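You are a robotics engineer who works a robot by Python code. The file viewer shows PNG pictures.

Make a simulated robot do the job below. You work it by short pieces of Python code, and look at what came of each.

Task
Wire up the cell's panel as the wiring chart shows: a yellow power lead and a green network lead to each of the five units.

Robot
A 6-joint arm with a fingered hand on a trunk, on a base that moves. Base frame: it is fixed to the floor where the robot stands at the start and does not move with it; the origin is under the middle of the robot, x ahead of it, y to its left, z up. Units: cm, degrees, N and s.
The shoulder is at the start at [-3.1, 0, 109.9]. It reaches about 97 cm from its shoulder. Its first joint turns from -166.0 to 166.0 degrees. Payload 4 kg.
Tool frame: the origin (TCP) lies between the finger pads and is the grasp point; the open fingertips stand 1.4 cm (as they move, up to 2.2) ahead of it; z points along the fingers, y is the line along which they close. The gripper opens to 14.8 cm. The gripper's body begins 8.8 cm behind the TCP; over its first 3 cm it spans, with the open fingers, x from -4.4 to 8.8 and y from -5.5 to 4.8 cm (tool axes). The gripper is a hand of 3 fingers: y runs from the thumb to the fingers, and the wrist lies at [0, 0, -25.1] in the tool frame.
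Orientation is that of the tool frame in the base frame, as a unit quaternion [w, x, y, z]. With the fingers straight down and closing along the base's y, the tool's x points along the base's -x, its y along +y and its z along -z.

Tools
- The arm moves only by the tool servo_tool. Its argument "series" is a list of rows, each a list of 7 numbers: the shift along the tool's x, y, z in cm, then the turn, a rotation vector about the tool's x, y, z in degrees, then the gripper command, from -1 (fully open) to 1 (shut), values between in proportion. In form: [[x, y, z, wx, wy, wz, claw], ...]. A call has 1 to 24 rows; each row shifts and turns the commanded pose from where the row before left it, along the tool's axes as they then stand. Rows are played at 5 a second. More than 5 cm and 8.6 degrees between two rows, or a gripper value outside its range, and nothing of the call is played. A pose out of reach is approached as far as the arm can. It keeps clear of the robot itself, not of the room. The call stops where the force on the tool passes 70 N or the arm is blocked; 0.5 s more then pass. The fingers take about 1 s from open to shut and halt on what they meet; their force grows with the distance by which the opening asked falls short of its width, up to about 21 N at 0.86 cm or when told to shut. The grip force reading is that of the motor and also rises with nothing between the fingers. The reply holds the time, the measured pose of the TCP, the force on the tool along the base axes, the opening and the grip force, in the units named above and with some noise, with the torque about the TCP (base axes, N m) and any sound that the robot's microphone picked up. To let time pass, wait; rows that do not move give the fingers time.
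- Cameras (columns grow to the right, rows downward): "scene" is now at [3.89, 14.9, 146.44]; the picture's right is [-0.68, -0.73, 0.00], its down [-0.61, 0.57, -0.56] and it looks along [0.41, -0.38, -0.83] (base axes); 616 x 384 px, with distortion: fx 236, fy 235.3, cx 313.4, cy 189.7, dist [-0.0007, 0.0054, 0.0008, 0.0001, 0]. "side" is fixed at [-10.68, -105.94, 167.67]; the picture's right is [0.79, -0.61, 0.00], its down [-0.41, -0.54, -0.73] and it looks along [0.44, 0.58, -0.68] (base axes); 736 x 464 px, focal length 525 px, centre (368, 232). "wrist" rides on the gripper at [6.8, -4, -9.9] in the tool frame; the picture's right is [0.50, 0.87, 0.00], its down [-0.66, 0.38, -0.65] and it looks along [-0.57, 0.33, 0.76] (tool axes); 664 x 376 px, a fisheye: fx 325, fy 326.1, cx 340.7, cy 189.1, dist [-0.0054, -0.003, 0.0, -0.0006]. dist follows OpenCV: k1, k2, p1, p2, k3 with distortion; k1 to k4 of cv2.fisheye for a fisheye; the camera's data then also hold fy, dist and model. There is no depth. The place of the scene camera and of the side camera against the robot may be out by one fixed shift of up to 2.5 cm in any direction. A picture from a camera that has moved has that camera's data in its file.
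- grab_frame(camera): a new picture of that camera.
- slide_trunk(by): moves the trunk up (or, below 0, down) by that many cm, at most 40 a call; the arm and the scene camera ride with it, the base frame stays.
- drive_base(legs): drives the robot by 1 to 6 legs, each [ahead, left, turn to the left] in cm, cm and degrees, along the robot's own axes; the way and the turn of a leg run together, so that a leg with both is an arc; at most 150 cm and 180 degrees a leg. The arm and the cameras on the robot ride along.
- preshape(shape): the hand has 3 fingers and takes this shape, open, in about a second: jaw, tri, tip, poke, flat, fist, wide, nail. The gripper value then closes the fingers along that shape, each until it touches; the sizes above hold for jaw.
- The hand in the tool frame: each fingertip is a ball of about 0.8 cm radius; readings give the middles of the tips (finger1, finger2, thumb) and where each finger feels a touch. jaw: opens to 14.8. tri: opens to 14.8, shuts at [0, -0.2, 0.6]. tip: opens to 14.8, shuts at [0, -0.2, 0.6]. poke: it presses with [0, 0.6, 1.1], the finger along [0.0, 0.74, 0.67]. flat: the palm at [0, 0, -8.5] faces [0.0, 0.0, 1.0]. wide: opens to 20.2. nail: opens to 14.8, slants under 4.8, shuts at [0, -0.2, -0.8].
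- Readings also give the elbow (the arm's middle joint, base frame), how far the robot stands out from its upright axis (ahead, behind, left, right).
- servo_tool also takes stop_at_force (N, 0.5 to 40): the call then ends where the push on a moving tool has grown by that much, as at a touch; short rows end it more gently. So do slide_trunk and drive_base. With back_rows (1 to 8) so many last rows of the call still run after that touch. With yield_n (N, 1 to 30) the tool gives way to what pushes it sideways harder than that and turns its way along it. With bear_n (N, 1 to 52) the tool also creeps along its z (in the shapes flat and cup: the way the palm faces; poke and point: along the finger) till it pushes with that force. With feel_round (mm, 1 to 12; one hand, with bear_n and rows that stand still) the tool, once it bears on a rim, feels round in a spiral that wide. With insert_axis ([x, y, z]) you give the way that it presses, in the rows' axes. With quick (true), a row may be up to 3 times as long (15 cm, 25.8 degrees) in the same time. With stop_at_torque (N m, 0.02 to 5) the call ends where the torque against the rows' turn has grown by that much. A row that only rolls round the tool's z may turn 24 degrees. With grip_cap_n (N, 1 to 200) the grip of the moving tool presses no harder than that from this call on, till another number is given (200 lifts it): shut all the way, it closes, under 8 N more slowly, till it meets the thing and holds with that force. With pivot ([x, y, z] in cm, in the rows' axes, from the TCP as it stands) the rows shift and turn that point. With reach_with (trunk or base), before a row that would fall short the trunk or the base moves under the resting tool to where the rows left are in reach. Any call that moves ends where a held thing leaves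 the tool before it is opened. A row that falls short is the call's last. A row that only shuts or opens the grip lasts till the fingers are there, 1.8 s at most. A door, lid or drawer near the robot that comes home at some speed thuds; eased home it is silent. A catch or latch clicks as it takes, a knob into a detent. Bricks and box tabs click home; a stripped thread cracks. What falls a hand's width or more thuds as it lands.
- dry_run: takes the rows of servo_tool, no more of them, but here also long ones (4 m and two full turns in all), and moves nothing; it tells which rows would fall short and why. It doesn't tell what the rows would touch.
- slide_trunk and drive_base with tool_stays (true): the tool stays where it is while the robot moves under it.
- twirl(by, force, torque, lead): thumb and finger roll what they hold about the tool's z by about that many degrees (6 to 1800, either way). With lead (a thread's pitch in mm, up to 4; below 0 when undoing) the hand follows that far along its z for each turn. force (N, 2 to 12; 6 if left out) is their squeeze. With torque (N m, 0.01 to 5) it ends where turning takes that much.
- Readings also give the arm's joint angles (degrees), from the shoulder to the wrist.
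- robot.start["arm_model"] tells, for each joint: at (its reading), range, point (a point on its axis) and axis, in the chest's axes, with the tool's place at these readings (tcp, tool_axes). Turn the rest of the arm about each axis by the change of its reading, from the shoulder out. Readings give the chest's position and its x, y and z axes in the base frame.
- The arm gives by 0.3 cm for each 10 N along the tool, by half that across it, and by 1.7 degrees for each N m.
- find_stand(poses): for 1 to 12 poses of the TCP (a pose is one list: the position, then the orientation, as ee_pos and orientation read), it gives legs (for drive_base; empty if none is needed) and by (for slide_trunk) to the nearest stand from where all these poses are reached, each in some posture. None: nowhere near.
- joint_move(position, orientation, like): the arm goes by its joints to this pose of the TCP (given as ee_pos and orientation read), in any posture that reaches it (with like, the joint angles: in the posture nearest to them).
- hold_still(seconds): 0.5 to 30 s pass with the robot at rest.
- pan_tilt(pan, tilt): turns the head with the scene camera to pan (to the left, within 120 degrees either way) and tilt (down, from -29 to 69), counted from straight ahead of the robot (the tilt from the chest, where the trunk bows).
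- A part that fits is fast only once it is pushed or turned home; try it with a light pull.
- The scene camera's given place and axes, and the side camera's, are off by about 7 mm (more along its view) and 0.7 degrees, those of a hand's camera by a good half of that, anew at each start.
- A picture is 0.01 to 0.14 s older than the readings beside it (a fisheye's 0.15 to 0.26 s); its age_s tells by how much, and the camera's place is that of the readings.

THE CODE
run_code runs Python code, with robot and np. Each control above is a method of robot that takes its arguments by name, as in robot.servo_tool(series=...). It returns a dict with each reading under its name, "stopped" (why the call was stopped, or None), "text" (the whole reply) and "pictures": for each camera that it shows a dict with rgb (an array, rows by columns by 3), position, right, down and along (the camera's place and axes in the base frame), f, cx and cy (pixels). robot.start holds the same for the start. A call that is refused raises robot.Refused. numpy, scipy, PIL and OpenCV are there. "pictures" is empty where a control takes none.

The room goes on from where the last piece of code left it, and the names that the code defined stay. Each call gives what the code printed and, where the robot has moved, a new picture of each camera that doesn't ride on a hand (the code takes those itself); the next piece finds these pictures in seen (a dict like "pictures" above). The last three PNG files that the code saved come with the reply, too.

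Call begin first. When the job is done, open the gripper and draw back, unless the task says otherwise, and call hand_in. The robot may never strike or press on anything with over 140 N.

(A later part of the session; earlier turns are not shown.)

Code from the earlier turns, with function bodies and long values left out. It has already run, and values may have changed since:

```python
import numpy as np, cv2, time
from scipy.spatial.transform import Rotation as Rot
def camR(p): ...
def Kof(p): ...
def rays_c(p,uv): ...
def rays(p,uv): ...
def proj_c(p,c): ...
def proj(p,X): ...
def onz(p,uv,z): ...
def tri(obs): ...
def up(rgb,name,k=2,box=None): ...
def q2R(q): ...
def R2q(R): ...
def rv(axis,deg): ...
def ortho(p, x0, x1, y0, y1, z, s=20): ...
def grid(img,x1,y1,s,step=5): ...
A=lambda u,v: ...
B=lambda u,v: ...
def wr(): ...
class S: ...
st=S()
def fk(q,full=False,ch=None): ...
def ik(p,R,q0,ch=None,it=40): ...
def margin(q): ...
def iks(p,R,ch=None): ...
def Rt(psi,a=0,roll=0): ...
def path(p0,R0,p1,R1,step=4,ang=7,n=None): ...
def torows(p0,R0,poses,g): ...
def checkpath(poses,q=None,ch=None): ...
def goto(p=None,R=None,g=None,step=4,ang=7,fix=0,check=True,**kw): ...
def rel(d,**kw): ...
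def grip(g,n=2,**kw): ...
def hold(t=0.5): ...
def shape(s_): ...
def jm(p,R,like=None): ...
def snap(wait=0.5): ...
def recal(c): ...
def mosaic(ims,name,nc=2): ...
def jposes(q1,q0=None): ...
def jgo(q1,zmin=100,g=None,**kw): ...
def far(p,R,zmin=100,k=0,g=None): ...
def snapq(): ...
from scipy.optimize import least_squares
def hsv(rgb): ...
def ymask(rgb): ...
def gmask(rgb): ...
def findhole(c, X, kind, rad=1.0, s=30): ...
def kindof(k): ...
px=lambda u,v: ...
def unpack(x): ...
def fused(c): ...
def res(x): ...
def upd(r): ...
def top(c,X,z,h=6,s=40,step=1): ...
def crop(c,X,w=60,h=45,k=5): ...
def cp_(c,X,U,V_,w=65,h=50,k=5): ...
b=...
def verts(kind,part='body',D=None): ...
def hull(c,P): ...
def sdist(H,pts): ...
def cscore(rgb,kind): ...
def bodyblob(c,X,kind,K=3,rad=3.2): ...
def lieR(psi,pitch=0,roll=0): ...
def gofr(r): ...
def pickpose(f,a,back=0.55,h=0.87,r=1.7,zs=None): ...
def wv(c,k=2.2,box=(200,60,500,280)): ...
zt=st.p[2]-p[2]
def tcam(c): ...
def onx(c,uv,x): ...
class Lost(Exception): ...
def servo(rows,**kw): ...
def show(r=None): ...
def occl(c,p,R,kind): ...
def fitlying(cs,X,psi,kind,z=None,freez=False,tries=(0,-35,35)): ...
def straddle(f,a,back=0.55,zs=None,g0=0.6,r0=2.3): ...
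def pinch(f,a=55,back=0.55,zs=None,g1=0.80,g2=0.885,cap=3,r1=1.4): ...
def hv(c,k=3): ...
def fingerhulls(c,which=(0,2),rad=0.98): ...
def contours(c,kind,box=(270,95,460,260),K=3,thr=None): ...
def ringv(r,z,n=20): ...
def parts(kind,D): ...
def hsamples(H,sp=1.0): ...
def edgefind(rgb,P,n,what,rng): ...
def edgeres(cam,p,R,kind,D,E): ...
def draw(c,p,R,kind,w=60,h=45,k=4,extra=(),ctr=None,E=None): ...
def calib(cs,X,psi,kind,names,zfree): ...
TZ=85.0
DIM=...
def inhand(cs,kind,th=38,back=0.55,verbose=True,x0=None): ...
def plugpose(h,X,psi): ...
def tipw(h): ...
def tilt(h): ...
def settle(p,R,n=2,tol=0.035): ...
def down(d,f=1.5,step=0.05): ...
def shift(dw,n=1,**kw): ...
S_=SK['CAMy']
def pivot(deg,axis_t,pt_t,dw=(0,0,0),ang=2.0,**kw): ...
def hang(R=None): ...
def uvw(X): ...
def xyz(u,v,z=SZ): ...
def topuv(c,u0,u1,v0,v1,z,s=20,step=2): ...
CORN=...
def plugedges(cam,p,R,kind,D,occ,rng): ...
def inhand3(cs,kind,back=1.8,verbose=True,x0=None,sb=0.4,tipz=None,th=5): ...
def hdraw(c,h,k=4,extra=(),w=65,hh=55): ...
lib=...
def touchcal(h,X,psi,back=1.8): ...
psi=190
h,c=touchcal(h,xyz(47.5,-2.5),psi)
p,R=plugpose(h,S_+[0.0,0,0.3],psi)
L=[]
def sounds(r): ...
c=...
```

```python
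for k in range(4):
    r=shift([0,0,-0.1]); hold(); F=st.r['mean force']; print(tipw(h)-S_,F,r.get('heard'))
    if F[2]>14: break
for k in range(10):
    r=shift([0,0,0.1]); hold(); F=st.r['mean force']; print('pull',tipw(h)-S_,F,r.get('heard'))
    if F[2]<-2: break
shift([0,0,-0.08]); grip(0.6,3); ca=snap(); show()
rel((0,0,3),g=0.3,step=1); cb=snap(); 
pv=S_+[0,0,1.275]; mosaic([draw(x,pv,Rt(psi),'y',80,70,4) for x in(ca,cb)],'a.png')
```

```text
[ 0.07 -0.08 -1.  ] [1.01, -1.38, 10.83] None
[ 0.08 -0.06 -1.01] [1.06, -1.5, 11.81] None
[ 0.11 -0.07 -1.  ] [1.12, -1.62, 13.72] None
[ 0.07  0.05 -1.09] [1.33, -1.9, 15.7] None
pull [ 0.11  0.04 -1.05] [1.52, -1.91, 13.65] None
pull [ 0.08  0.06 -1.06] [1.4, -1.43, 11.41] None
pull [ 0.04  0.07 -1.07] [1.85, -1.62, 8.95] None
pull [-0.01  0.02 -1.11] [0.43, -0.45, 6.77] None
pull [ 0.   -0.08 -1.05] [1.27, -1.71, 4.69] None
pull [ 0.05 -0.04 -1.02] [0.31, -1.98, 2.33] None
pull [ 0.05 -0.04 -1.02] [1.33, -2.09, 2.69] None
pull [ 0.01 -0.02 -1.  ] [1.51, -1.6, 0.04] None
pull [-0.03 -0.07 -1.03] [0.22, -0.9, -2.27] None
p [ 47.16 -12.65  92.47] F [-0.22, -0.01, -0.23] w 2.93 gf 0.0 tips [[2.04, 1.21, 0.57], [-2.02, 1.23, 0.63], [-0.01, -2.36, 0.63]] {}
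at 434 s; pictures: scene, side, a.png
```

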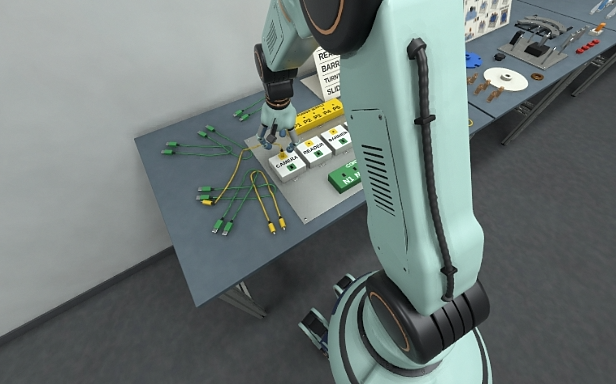

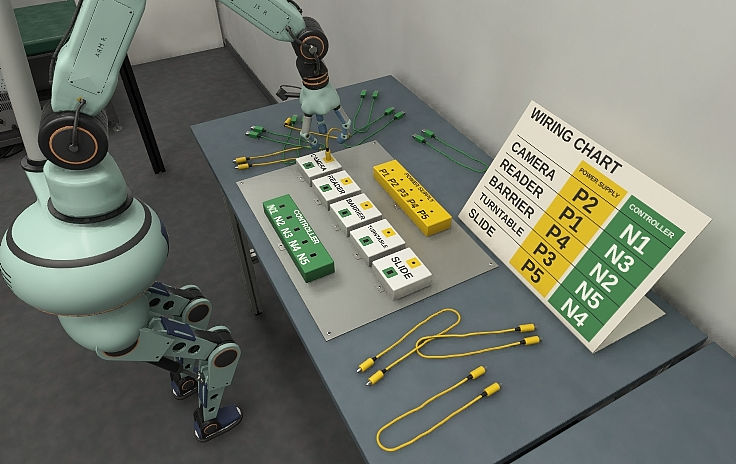

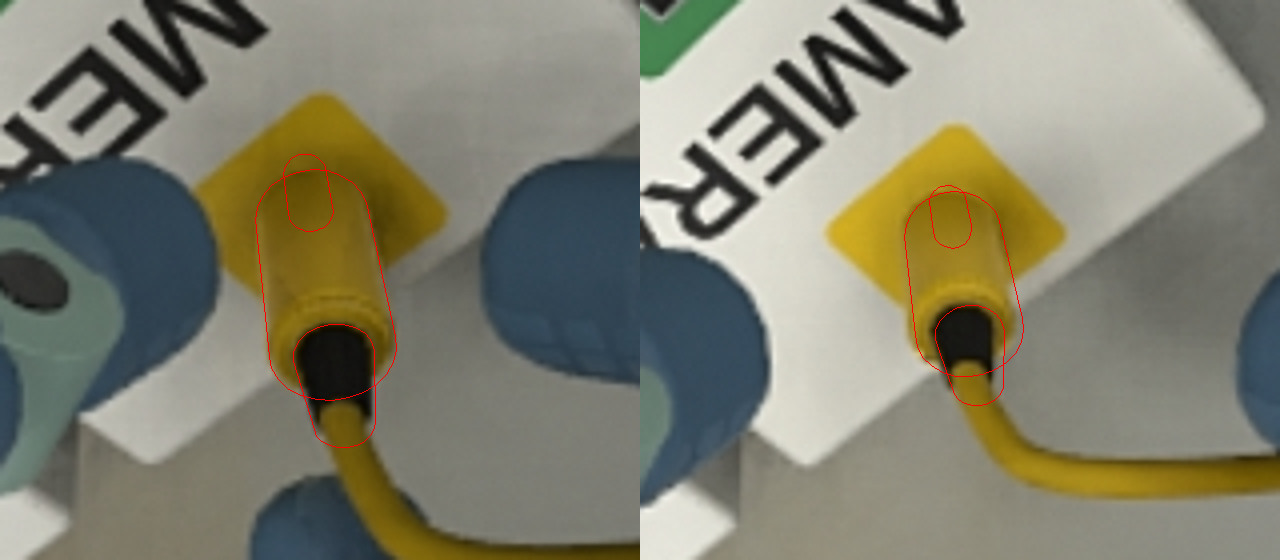

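```python
DONE=['CAMy']
rel((0,0,8),g=0.1,step=2)
far((50,14,100),Rt(45,25),zmin=99); goto((50.5,14.3,91.5),Rt(40,35)); c=snap()
f=fitlying(c,(50.5,14.3),32,'y',tries=(0,)); print(f['x'],f['err'],st.q)
print(iks(*pickpose(f,55)))
mosaic([top(c,(50,13),85.6,6,50,1),draw(c,f['p'],f['R'],'y',75,75,4)],'a.png')
```

```text
[50.65 13.45 35.62 85.65  0.    0.  ] 0.38248069884709857 [ -6.8  22.    0.  119.4  89.9  17.5  61.1]
[array([ -1.85,  33.58,   0.  , 129.72, 142.75,  48.41,   5.54]), array([  -1.85,   33.58,    0.  ,  129.72,  -37.25,  -48.41, -174.46])]
at 442 s; pictures: scene, side, a.png
```

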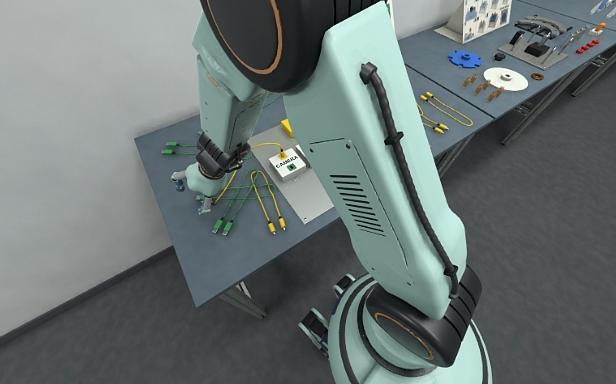

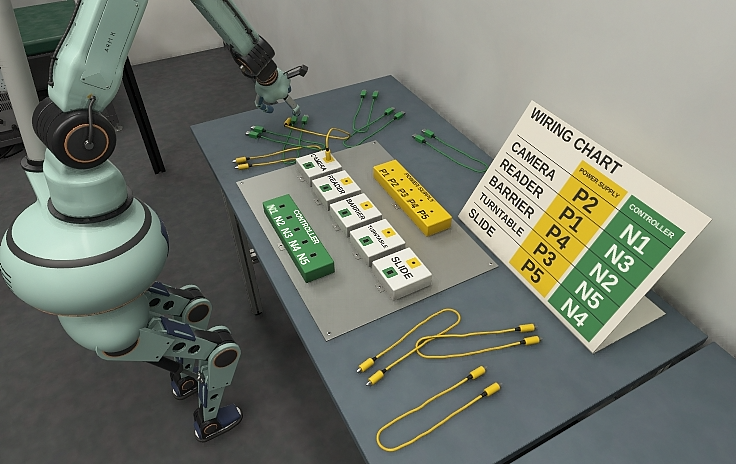

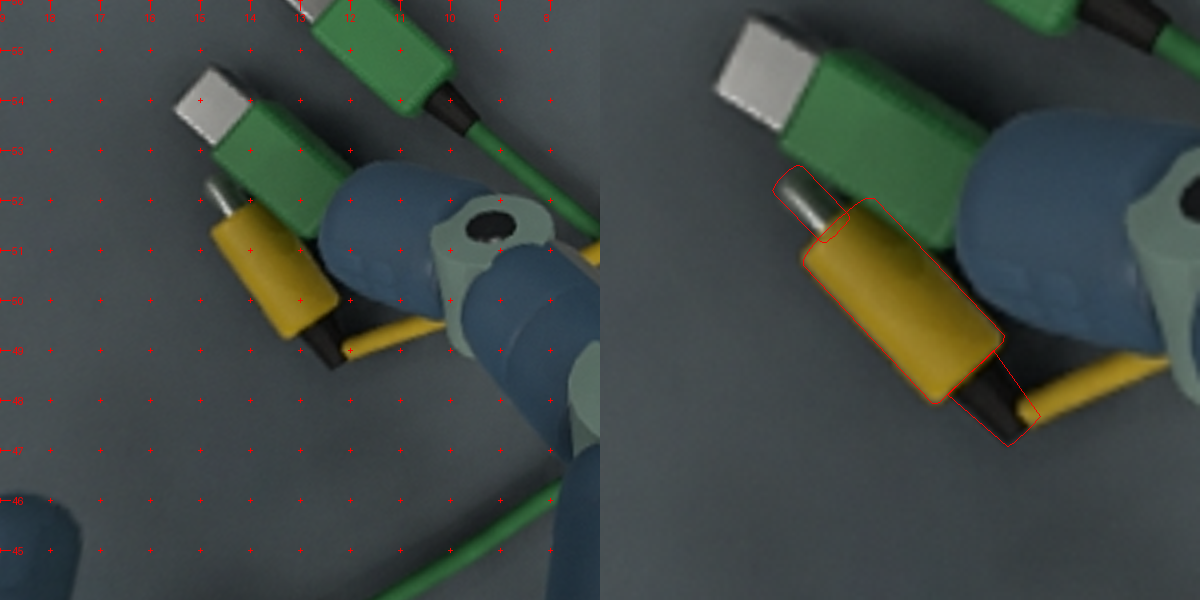

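```python
psi=36; R=Rt(psi,25); tdir=np.array([np.cos(np.radians(psi)),np.sin(np.radians(psi)),0])
grip(0.97,3); hold(); show()
mt=(np.array(st.r['fingertips'][0])+st.r['fingertips'][1])/2
m=f['p']-0.45*tdir; m[2]=TZ+2.6
goto(m-R@mt,R); down(1.2,2.0,0.06); hold(); show(); print(st.p+st.R@mt)
if st.r['mean force'][2]<2: shift([0,0,-0.1]); hold(); show()
L=[hv(snap())]
m0=st.p+st.R@mt; m1=m0+np.array([-3.5,6.0,0]); ps=[]
for k in range(1,19):
    Rk=Rt(psi+65*k/18,25); ps.append((m0+(m1-m0)*k/18-Rk@mt,Rk))
print(checkpath(ps)); servo(torows(st.p,st.R,ps,st.g),stop_at_force=8); L.append(hv(snap())); show()
rel((0,0,4),step=1); goto(R=Rt(100,35),g=0.1); c=snap(); L.append(top(c,(47,17),85.6,6,42.5,1).crop((0,30,510,480)))
mosaic(L,'a.png',3)
```

```text
p [50.55 14.23 91.51] F [-0.1, 0.03, 0.01] w 0.0 gf 21.3 tips [[0.47, 0.33, 0.54], [-0.49, 0.26, 0.58], [-0.05, -0.58, 0.6]] {} 
p [50.24 13.15 87.89] F [-0.24, 0.39, 1.91] w 0.0 gf 21.4 tips [[0.47, 0.33, 0.54], [-0.49, 0.26, 0.58], [-0.05, -0.58, 0.6]] {} 
[50.21 13.14 87.26]
p [50.18 13.21 87.82] F [-0.22, -0.36, 2.89] w 0.0 gf 21.3 tips [[0.47, 0.33, 0.54], [-0.49, 0.26, 0.58], [-0.05, -0.58, 0.6]] {} 
(np.float64(32.484903645467796), np.float64(3.786552231074751), array([-9.89, 33.43,  0.  , 99.22, 34.47, 44.73, 62.66]))
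p [46.78 19.16 87.71] F [-0.56, 0.1, 0.04] w 0.0 gf 20.8 tips [[0.47, 0.33, 0.54], [-0.49, 0.26, 0.58], [-0.05, -0.58, 0.6]] {}
at 458 s; pictures: scene, side, a.png
```

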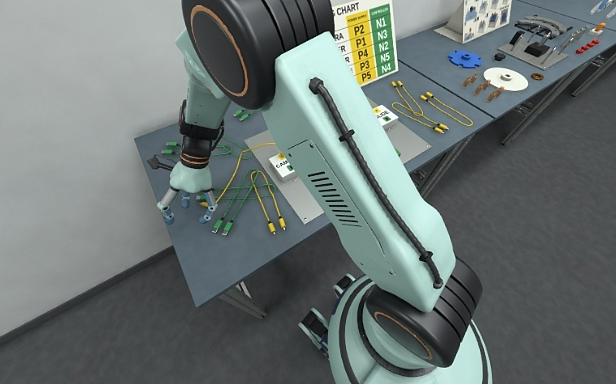

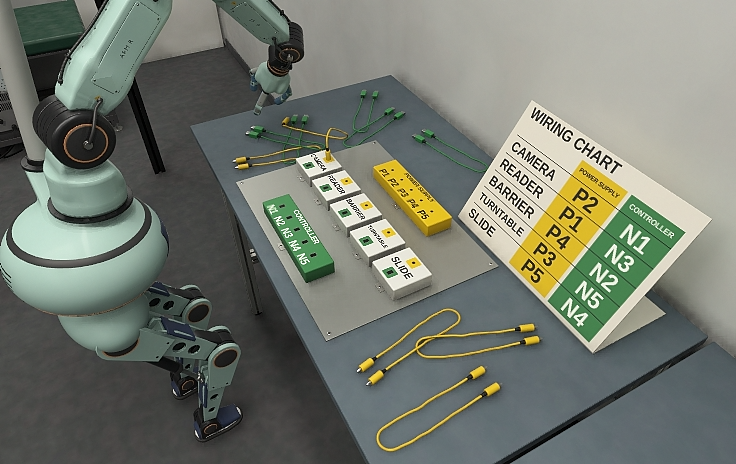

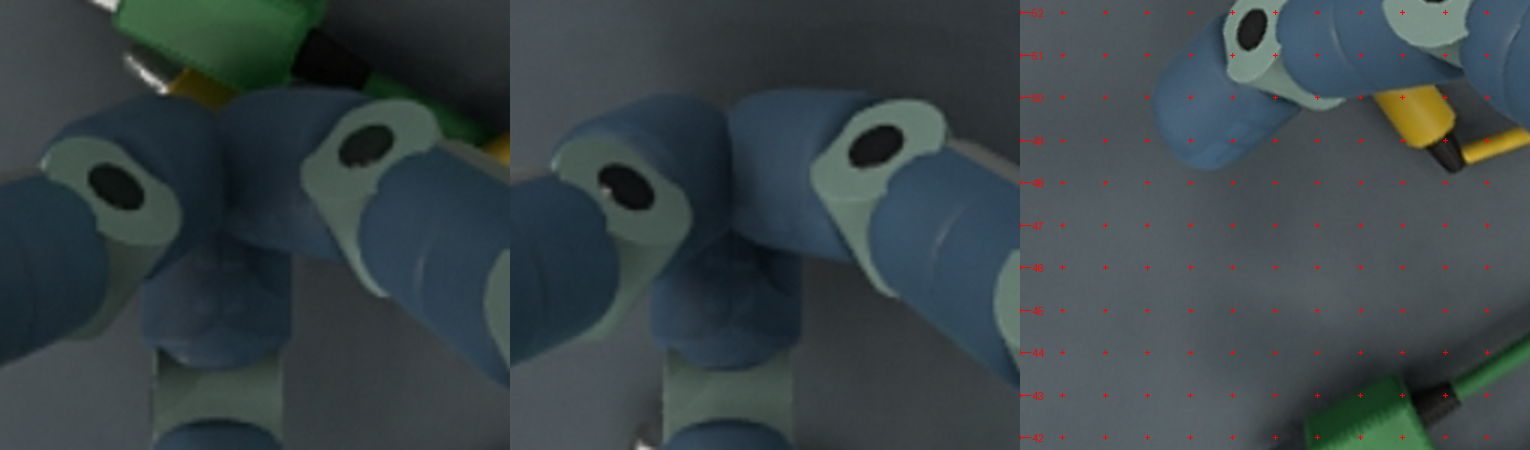

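```python
goto((50.3,14.5,92.5),Rt(60,30),g=-0.2); c=snap()
f=fitlying(c,(50.3,14),35,'y',tries=(0,)); print(f['x'],f['err'],st.q)
mosaic([top(c,(50,13),85.6,6,50,1),draw(c,f['p'],f['R'],'y',75,75,4)],'a.png')
```

```text
[50.23 14.1  35.46 85.65 -0.    0.  ] 0.21892777455416074 [ -4.4  23.8   0.  110.3  53.3  30.6  78.7]
at 460 s; pictures: scene, side, a.png
```

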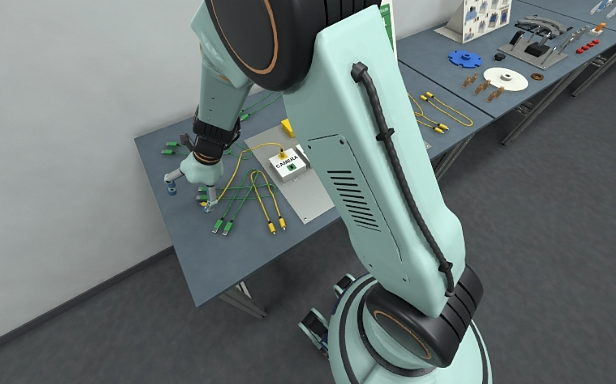

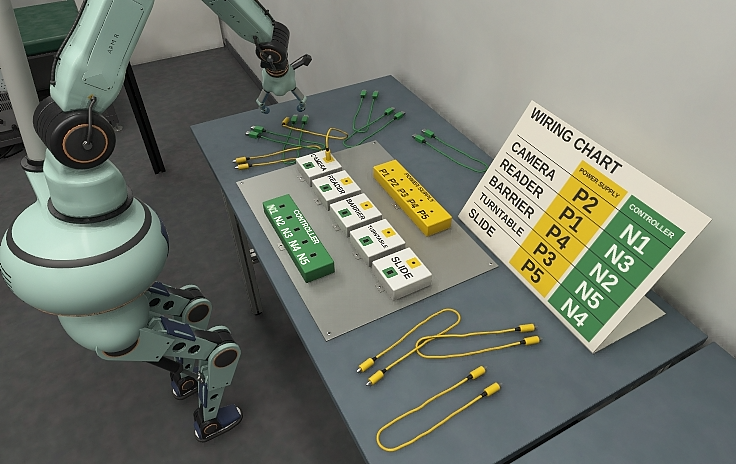

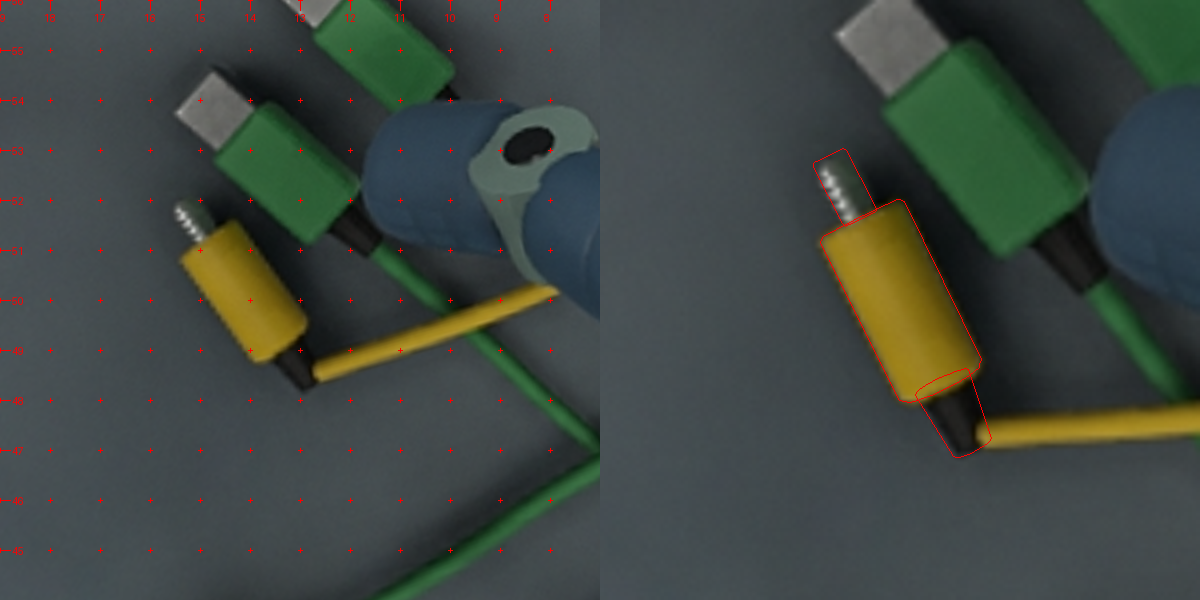

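```python
lib=r'''
def pinch(f,a=55,back=0.55,zs=None,g0=0.6,g1=0.80,g2=0.885,cap=3,r1=1.4):
    r0=0.78+3.75*(1-g0)
    dz=straddle(f,a,back,zs,g0,r0)
    if abs(dz)>0.35: raise Exception('odd touch height')
    p2,R=pickpose(f,a,back,r=r1,zs=zs); p2[2]+=dz-0.03
    goto(p2,R,g=g1,step=0.1,grip_cap_n=cap); hold()
    grip(g2); hold(); show()
    rel((0,0,1),step=0.25); rel((0,0,1.5),step=0.5); c=snap(); show(); return c
'''
open('lib18.py','w').write(lib); exec(lib)
c=pinch(f,50,0.85,g0=0.72); L=[hv(c)]
if st.r['gripper_force']>1 or st.r.get('touch'):
    goto((48.5,17,90),Rt(70,50),step=0.7,ang=3); goto((48,20,90),Rt(100,50),step=0.7,ang=3); L.append(hv(snap())); show()
mosaic(L,'a.png')
```

```text
touch dz 0.22 None
p [49.54 13.6  86.93] F [0.22, -1.1, 1.55] w 1.69 gf 2.8 tips [[1.13, 0.53, 0.4], [-1.23, 0.61, 0.36], [0.01, -1.4, 0.54]] {'touch': [[0.61, 0.55, 0.66], [-0.55, 0.94, 0.49], None]} 
p [49.57 13.59 89.38] F [-0.14, 0.07, -0.12] w 0.75 gf 0.1 tips [[1.08, 0.64, 0.65], [-0.99, 0.58, 0.61], [0.03, -1.21, 0.63]] {}
at 475 s; pictures: scene, side, a.png
```

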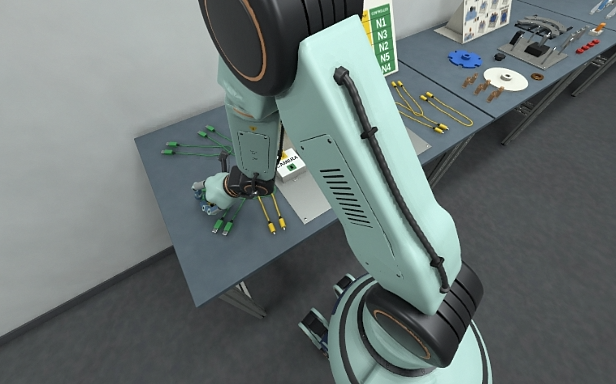

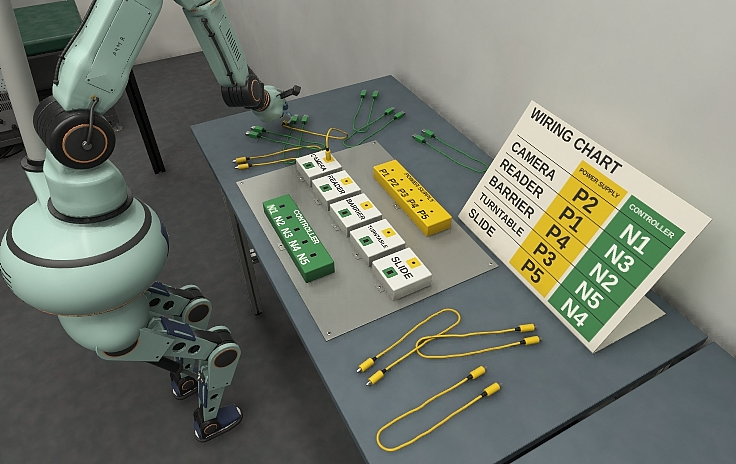

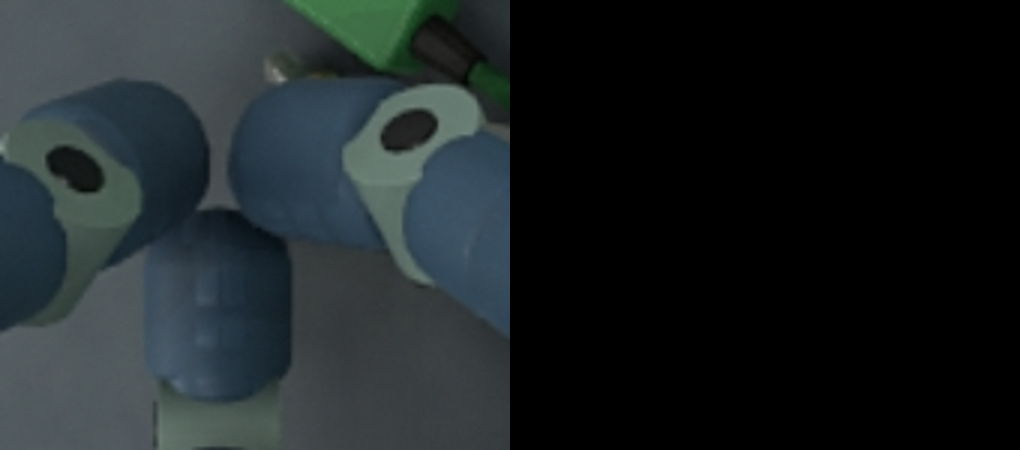

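```python
goto((50.3,14.5,92.5),Rt(60,30),g=-0.2); c=snap()
f=fitlying(c,(50.3,14),35,'y',tries=(0,)); print(f['x'],f['err'],st.q)
mosaic([top(c,(50,13),85.6,6,50,1),draw(c,f['p'],f['R'],'y',75,75,4)],'a.png')
```

```text
[50.38 13.94 30.52 85.65 -0.    0.  ] 0.17955987782015617 [ -4.6  23.6   0.  110.5  53.3  30.2  79.1]
at 476 s; pictures: scene, side, a.png
```

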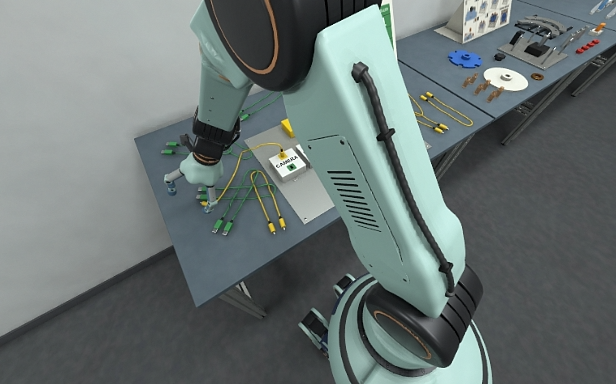

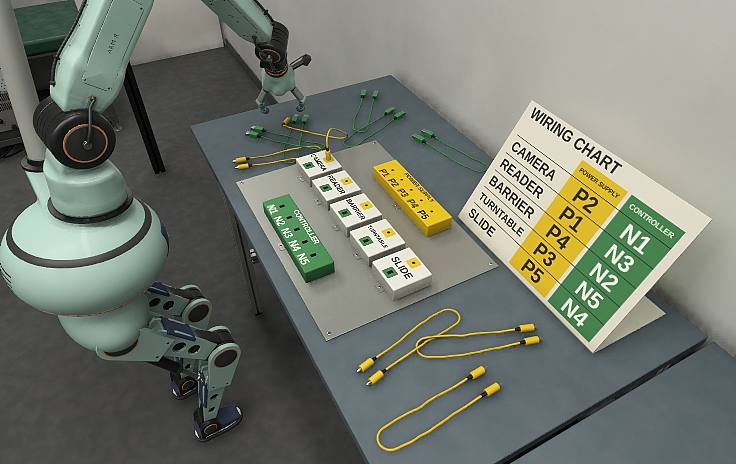

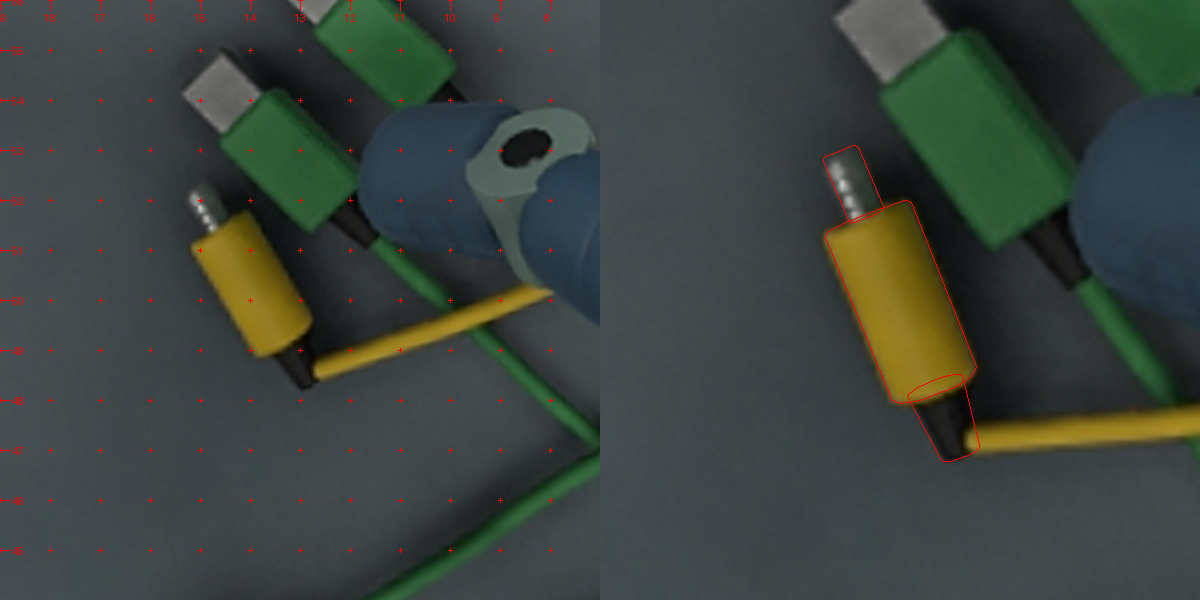

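```python
lib=r'''
def straddle(f,a,back=0.55,zs=None,g0=0.6,r0=2.3):
    p,R=pickpose(f,a,back,r=r0,zs=zs)
    goto(p+[0,0,3],R,g=g0); goto(p+[0,0,0.5],R,step=1.5); settle(p+[0,0,0.5],R,1,0.06)
    down(1.0,2.0,0.07); dz=st.p[2]-p[2]; k=0
    while dz>0.0 and k<3:
        hold()
        if st.r['mean force'][2]>4: break
        down(dz+0.25,2.0,0.05); dz=st.p[2]-p[2]; k+=1
    print('touch dz %.2f'%dz,k,st.r.get('touch'))
    return dz
'''
open('lib19.py','w').write(lib); exec(lib)
c=pinch(f,42,0.8,g0=0.72); L=[hv(c)]
if st.r['gripper_force']>1 or st.r.get('touch'):
    goto((48.5,17,90),Rt(70,45),step=0.7,ang=3); goto((48,20,90),Rt(100,45),step=0.7,ang=3); L.append(hv(snap())); show()
mosaic(L,'a.png')
```

```text
touch dz 0.09 3 None
p [49.82 13.58 86.88] F [0.35, -0.43, 0.98] w 1.46 gf 2.9 tips [[1.13, 0.53, 0.48], [-1.29, 0.58, 0.51], [-0.01, -1.23, 0.38]] {'touch': [[0.63, 0.66, 0.81], [-0.66, 0.81, 0.63], None]} 
p [49.73 13.62 89.3 ] F [-0.09, -0.21, -0.03] w 1.29 gf 2.7 tips [[1.11, 0.52, 0.43], [-1.12, 0.48, 0.47], [-0.01, -1.07, 0.32]] {'touch': [[0.6, 0.83, 1.3], [-0.64, 0.91, 1.3], None]} 
p [48.01 19.95 89.9 ] F [0.61, -0.03, -0.34] w 0.88 gf 0.1 tips [[1.07, 0.65, 0.55], [-1.18, 0.6, 0.58], [0.0, -1.29, 0.64]] {}
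at 503 s; pictures: scene, side, a.png
```

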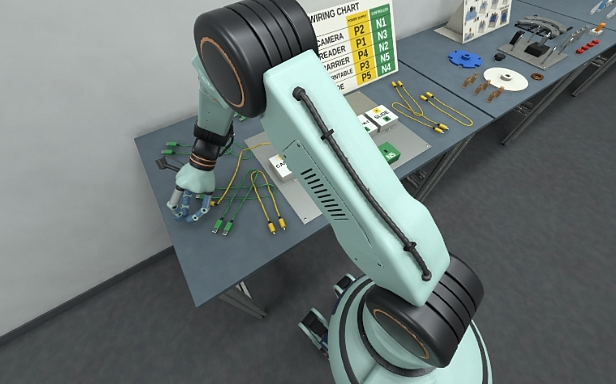

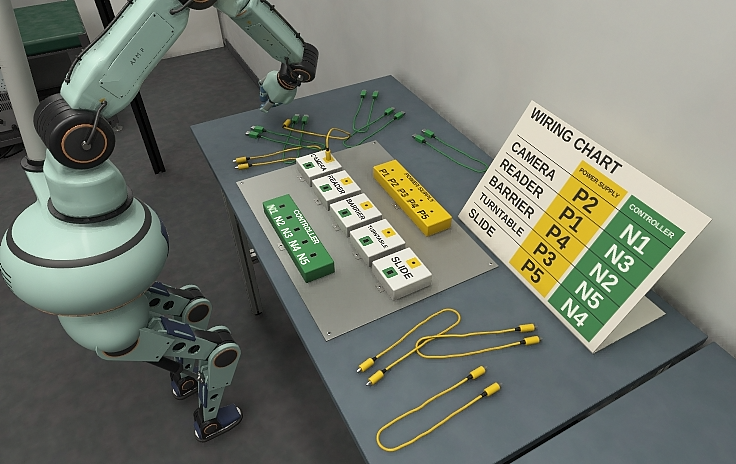

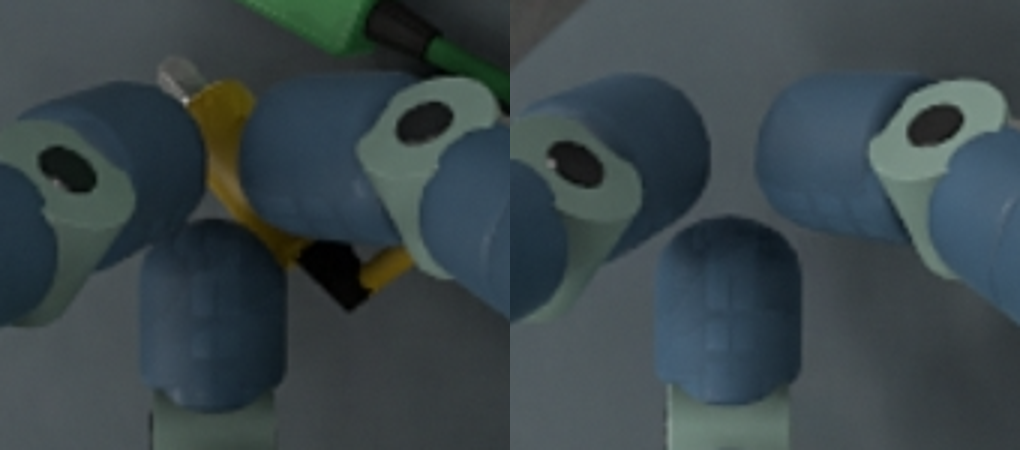

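```python
goto((50,15,93),Rt(75,25),g=-0.4); c=snap()
f=fitlying(c,(50,14),35,'y'); print(f['x'],f['err'],st.q)
mosaic([top(c,(50,13),85.6,6,50,1),draw(c,f['p'],f['R'],'y',75,75,4)],'a.png')
```

```text
[49.88 12.93 32.31 85.65 -0.    0.  ] 0.22781915638880257 [ -5.7  25.8   0.  102.8  36.9  39.5  82. ]
at 505 s; pictures: scene, side, a.png
```

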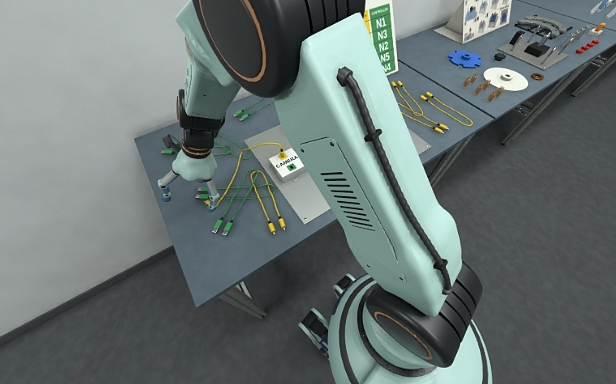

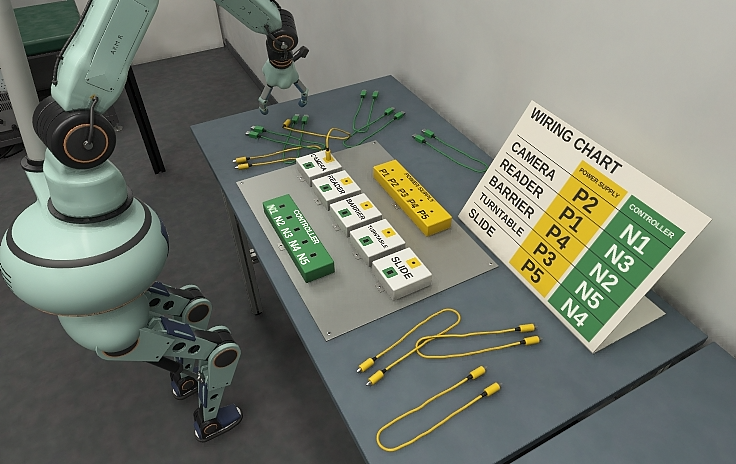

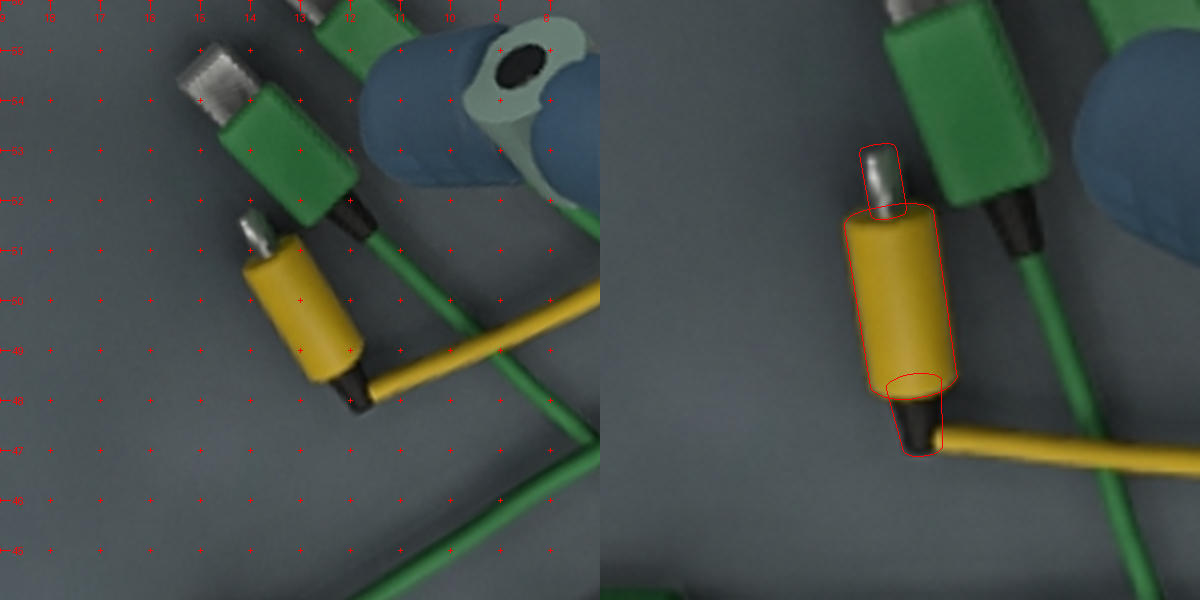

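```python
lib=r'''
def dirv(psi): return np.array([np.cos(np.radians(psi)),np.sin(np.radians(psi)),0])
def vdrag(f,dxy,dpsi,a=30,g=0.89,back=0.1,F=3.0,zs=None,h0=2.7):
    psi=f['psi']; R=Rt(psi,a); grip(g,3); hold(); mt=(np.array(st.r['fingertips'][0])+st.r['fingertips'][1])/2
    m=f['p']-back*dirv(psi); m[2]=(zs or TZ)+h0
    goto(m-R@mt+[0,0,1.5],R); goto(m-R@mt,R); settle(m-R@mt,R,1,0.05); down(1.6,2.0,0.07); hold()
    for _ in range(5):
        if st.r['mean force'][2]>F-0.5: break
        shift([0,0,-0.08]); hold()
    show(); m0=st.p+st.R@mt; print('finger height %.2f'%(m0[2]-(zs or TZ))); L=[hv(snap())]
    v=np.r_[dxy,0]; n=int(max(np.linalg.norm(v)/0.4,abs(dpsi)/4))+1; ps=[]
    for k in range(1,n+1):
        Rk=Rt(psi+dpsi*k/n,a); ps.append((m0+v*k/n-Rk@mt,Rk))
    m_,j,q=checkpath(ps)
    if m_<0 or j>45: raise Exception('drag infeasible')
    servo(torows(st.p,st.R,ps,st.g),stop_at_force=8); L.append(hv(snap())); show()
    rel((0,0,4),step=1); return L
'''
open('lib20.py','w').write(lib); exec(lib)
L=vdrag(f,(-2.0,6.0),65)
goto(R=Rt(100,30),g=-0.2); c=snap(); L.append(top(c,(48,17),85.6,6,42.5,1).crop((0,30,510,480)))
mosaic(L,'a.png',3)
```

```text
p [49.95 12.99 87.19] F [-0.1, -0.88, 3.68] w 0.74 gf 0.1 tips [[1.12, 0.59, 0.64], [-0.93, 0.56, 0.58], [-0.07, -1.21, 0.62]] {'touch': [[0.64, 0.82, 0.88], [-0.5, 0.87, 0.87], None]} 
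finger height 1.41
p [47.77 19.07 87.14] F [-0.03, -1.09, 3.07] w 0.78 gf 0.0 tips [[1.12, 0.59, 0.64], [-0.93, 0.56, 0.58], [-0.07, -1.21, 0.62]] {'touch': [[0.56, 0.7, 0.92], [-0.47, 0.75, 0.9], None]}
at 527 s; pictures: scene, side, a.png
```

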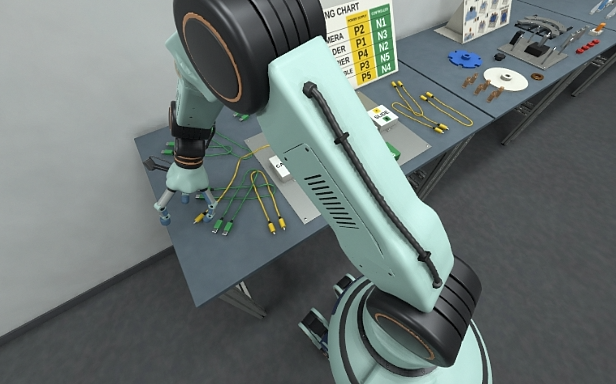

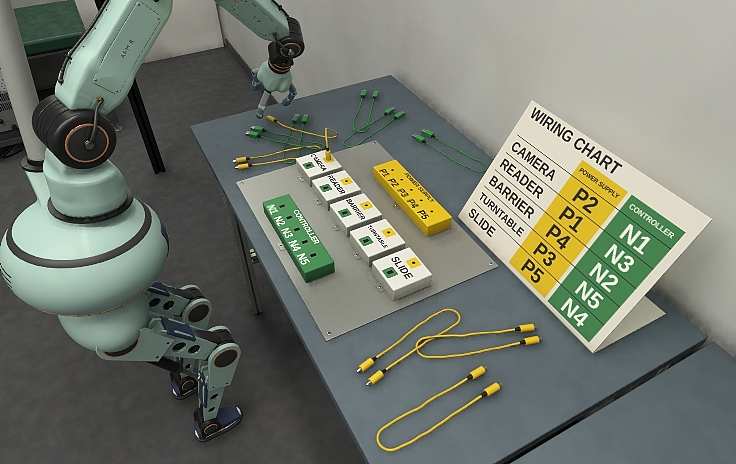

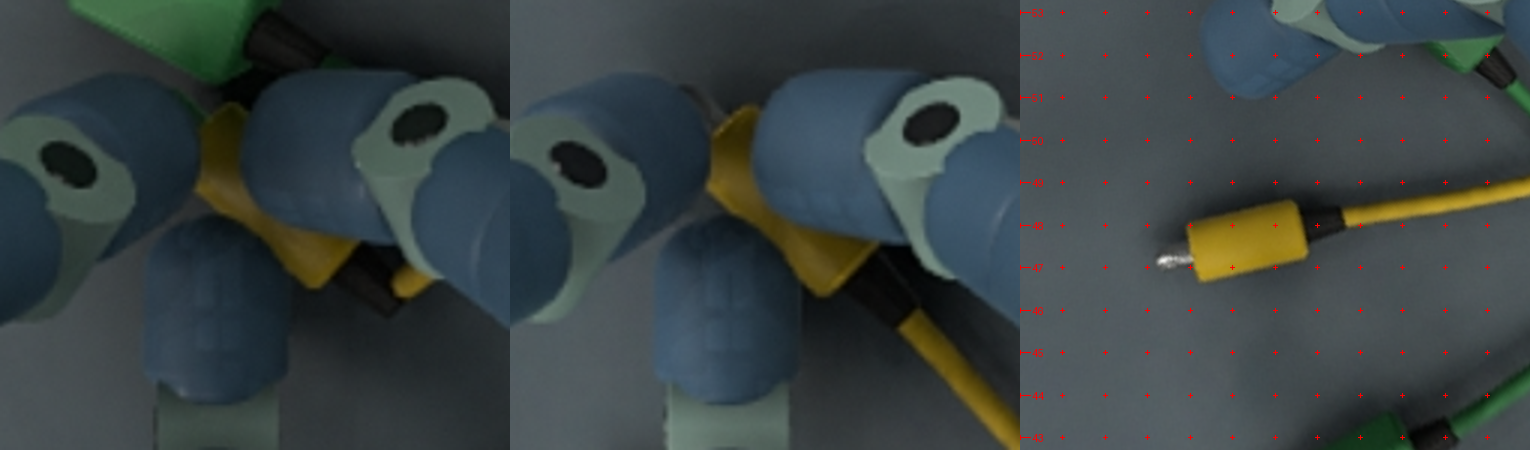

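```python
PZ=85.4
f=fitlying(c,(47.6,19.6),102,'y',tries=(0,)); print(f['x'],f['err'])
a=51
dz=straddle(f,a,1.75,None,0.72,1.83); show()
p2,R=pickpose(f,a,1.75,r=1.25); p2[2]+=dz+0.0
goto(p2,R,g=0.86,step=0.1,grip_cap_n=3); L=[hv(snap())]; show()
grip(0.96); L.append(hv(snap())); show()
rel((0,0,0.6),step=0.2); L.append(hv(snap())); show()
mosaic(L,'a.png',3)
```

```text
[ 47.67  17.68 103.29  85.65   0.    -0.  ] 0.2236151700195454
touch dz 0.08 3 [[3.95, 2.89, -2.35], None, None]
p [47.99 16.06 87.04] F [-0.8, 0.9, 2.8] w 2.04 gf 0.1 tips [[1.64, 0.84, 0.64], [-1.6, 0.85, 0.54], [0.0, -1.81, 0.53]] {'touch': [[3.95, 2.89, -2.35], None, None]} [stop]
p [48.08 15.93 86.89] F [-0.17, -0.29, 0.64] w 0.93 gf 0.1 tips [[1.15, 0.64, 0.59], [-1.18, 0.73, 0.61], [0.09, -1.29, 0.59]] {'touch': [[3.57, 2.75, -2.49], None, None]} 
p [48.06 15.93 86.82] F [0.02, -0.35, 0.6] w 0.98 gf 3.1 tips [[0.82, 0.39, 0.44], [-0.71, 0.46, 0.38], [0.01, -0.92, 0.39]] {'touch': [[0.42, 0.5, 0.92], [-0.42, 0.6, 0.9], None]} 
p [48.15 15.95 87.42] F [0.01, -0.28, -0.08] w 0.98 gf 2.9 tips [[0.82, 0.39, 0.44], [-0.71, 0.46, 0.38], [0.01, -0.92, 0.39]] {'touch': [[0.35, 0.43, 0.95], [-0.34, 0.67, 1.19], None]}
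at 547 s; pictures: scene, side, a.png
```

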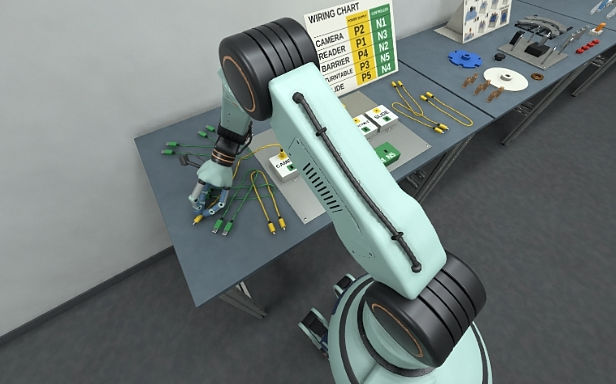

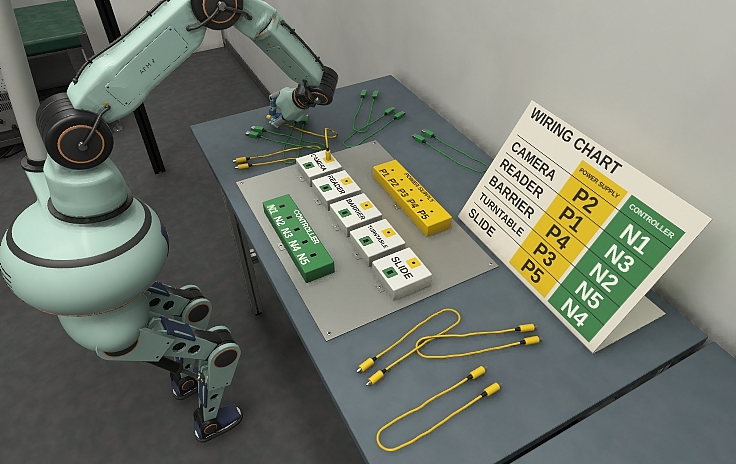

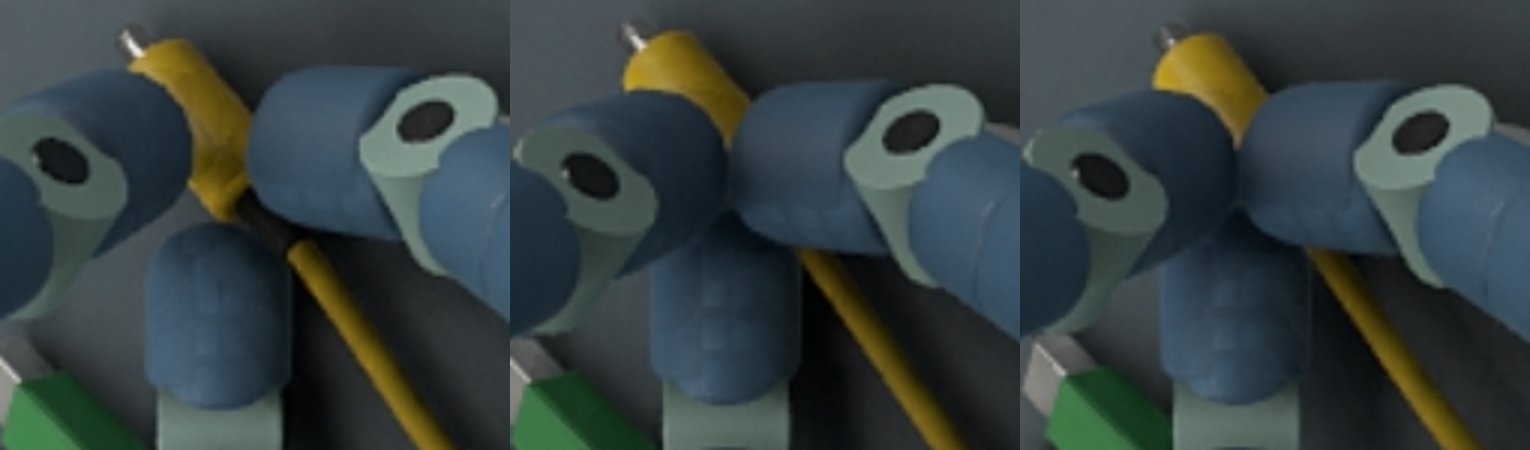

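```python
shift([-1.2,3.5,0],8); shift([0,0,-0.6],3); grip(0.6,3); rel((0,0,4),step=1.5)
goto((46.5,21,91.5),Rt(103,30),g=0.0); c=snap()
f=fitlying(c,(46.5,21),102,'y',tries=(0,)); print(f['x'],f['err'])
c2=pinch(f,55,0.55); h=inhand(c2,'y',35)
mosaic([draw(c,f['p'],f['R'],'y',65,55,4),hdraw(c2,h)],'a.png')
```

```text
[ 46.46  20.97 101.12  85.65   0.     0.  ] 0.2940978241556742
touch dz -0.09 0 [[2.25, 1.76, 1.09], None, None]
p [46.61 20.49 86.72] F [0.19, -0.1, 1.05] w 1.78 gf 2.7 tips [[1.34, 0.71, 0.36], [-1.35, 0.59, 0.51], [0.04, -1.43, 0.57]] {'touch': [[0.58, 0.84, 0.48], [-0.58, 0.76, 0.54], None]} 
p [46.57 20.49 89.22] F [0.15, -0.02, -0.14] w 1.73 gf 2.7 tips [[1.32, 0.61, 0.4], [-1.35, 0.59, 0.51], [-0.03, -1.28, 0.53]] {'touch': [[0.67, 0.79, 0.63], [-0.57, 0.78, 0.59], None]} 
inhand tip [ 0.02 -0.62  2.92] ang [36.   0.7  0. ] fing [ 0.   -0.46 -0.47] n [68, 47, 13] err 0.48
at 573 s; pictures: scene, side, a.png
```

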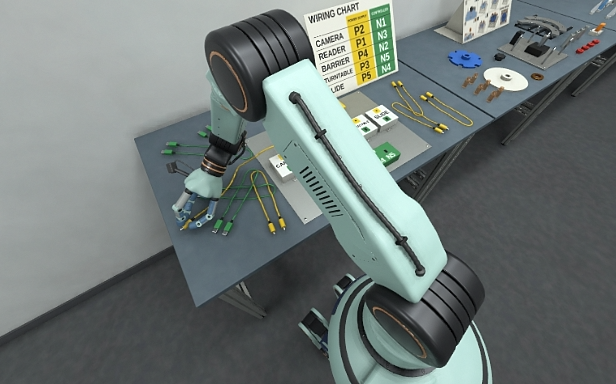

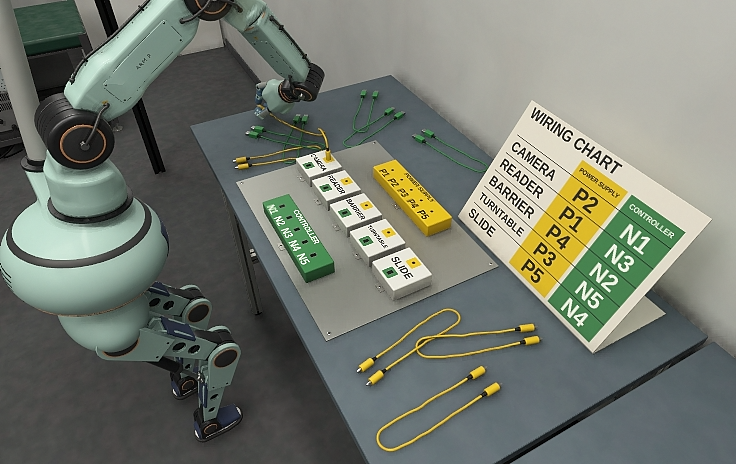

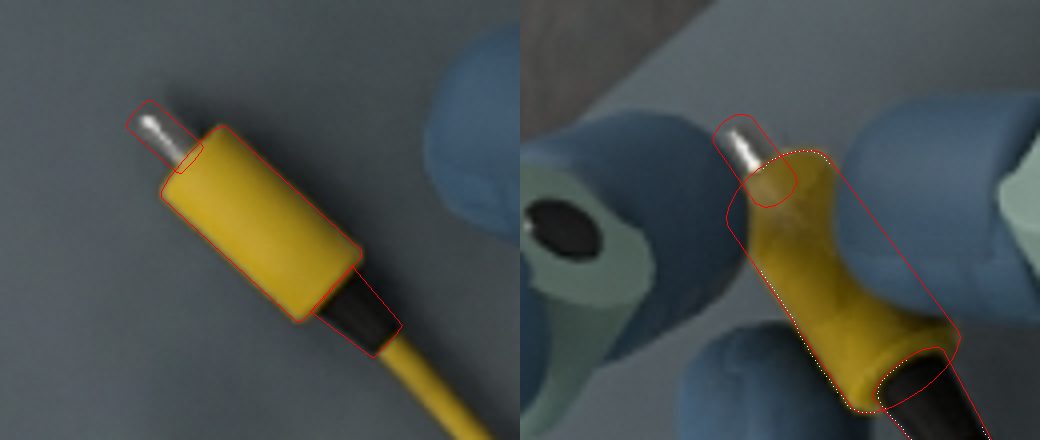

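```python
lib=r'''
def holding():
    t=st.r.get('touch'); return bool(t) and t[0] is not None and t[1] is not None
def carry(p,R,step=1.5,ang=4):
    ps=path(st.p,st.R,np.array(p,float),R,step,ang); m,j,q=checkpath(ps)
    if m<0 or j>35: raise Exception('carry infeasible m=%.1f jump=%.1f'%(m,j))
    rows=torows(st.p,st.R,ps,st.g)
    for i in range(0,len(rows),12):
        r=servo(rows[i:i+12])
        if not r.get('touch') and r['grip_width']<1.0: show(); raise Lost('nothing felt in the hand')
def cornerxy(name):
    u,v,psi=CORN[name]; return xyz(u,v),psi
'''
open('lib21.py','w').write(lib); exec(lib)
carry((50,14,96),Rt(108,35)); carry((56,-2,97),Rt(120,5))
C,psi=cornerxy('P_FL'); b=dirv(psi); R=Rt(psi,0)
carry(np.r_[(C+3.4*b)[:2],96],R); c=snap(); h=inhand(c,'y',35); show()
m=(c['tips'][0]+c['tips'][1])/2; dt=(h['tip']-m)@h['R'][:,2]; zt=PZ+m[2]+dt+0.15; print(dt,zt)
carry(np.r_[(C+3.4*b)[:2],zt],R,0.8); settle(np.r_[(C+3.4*b)[:2],zt],R); c2=snap(); show()
mosaic([c['rgb'],c2['rgb']],'a.png'); hdraw(c2,h,5,[C,C-[0,0,3.4]],110,80).save('b.png')
```

```text
p [56.12 -2.04 97.03] F [0.0, 0.5, 0.2] w 0.88 gf 0.1 tips [[0.99, 0.63, 0.6], [-1.19, 0.58, 0.59], [0.03, -1.25, 0.52]] {} 
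Traceback (most recent call last):
  File "code57", line 16, in <module>
    carry((50,14,96),Rt(108,35)); carry((56,-2,97),Rt(120,5))
                                  ~~~~~^^^^^^^^^^^^^^^^^^^^^^
Lost: nothing felt in the hand
at 579 s; pictures: scene, side
```

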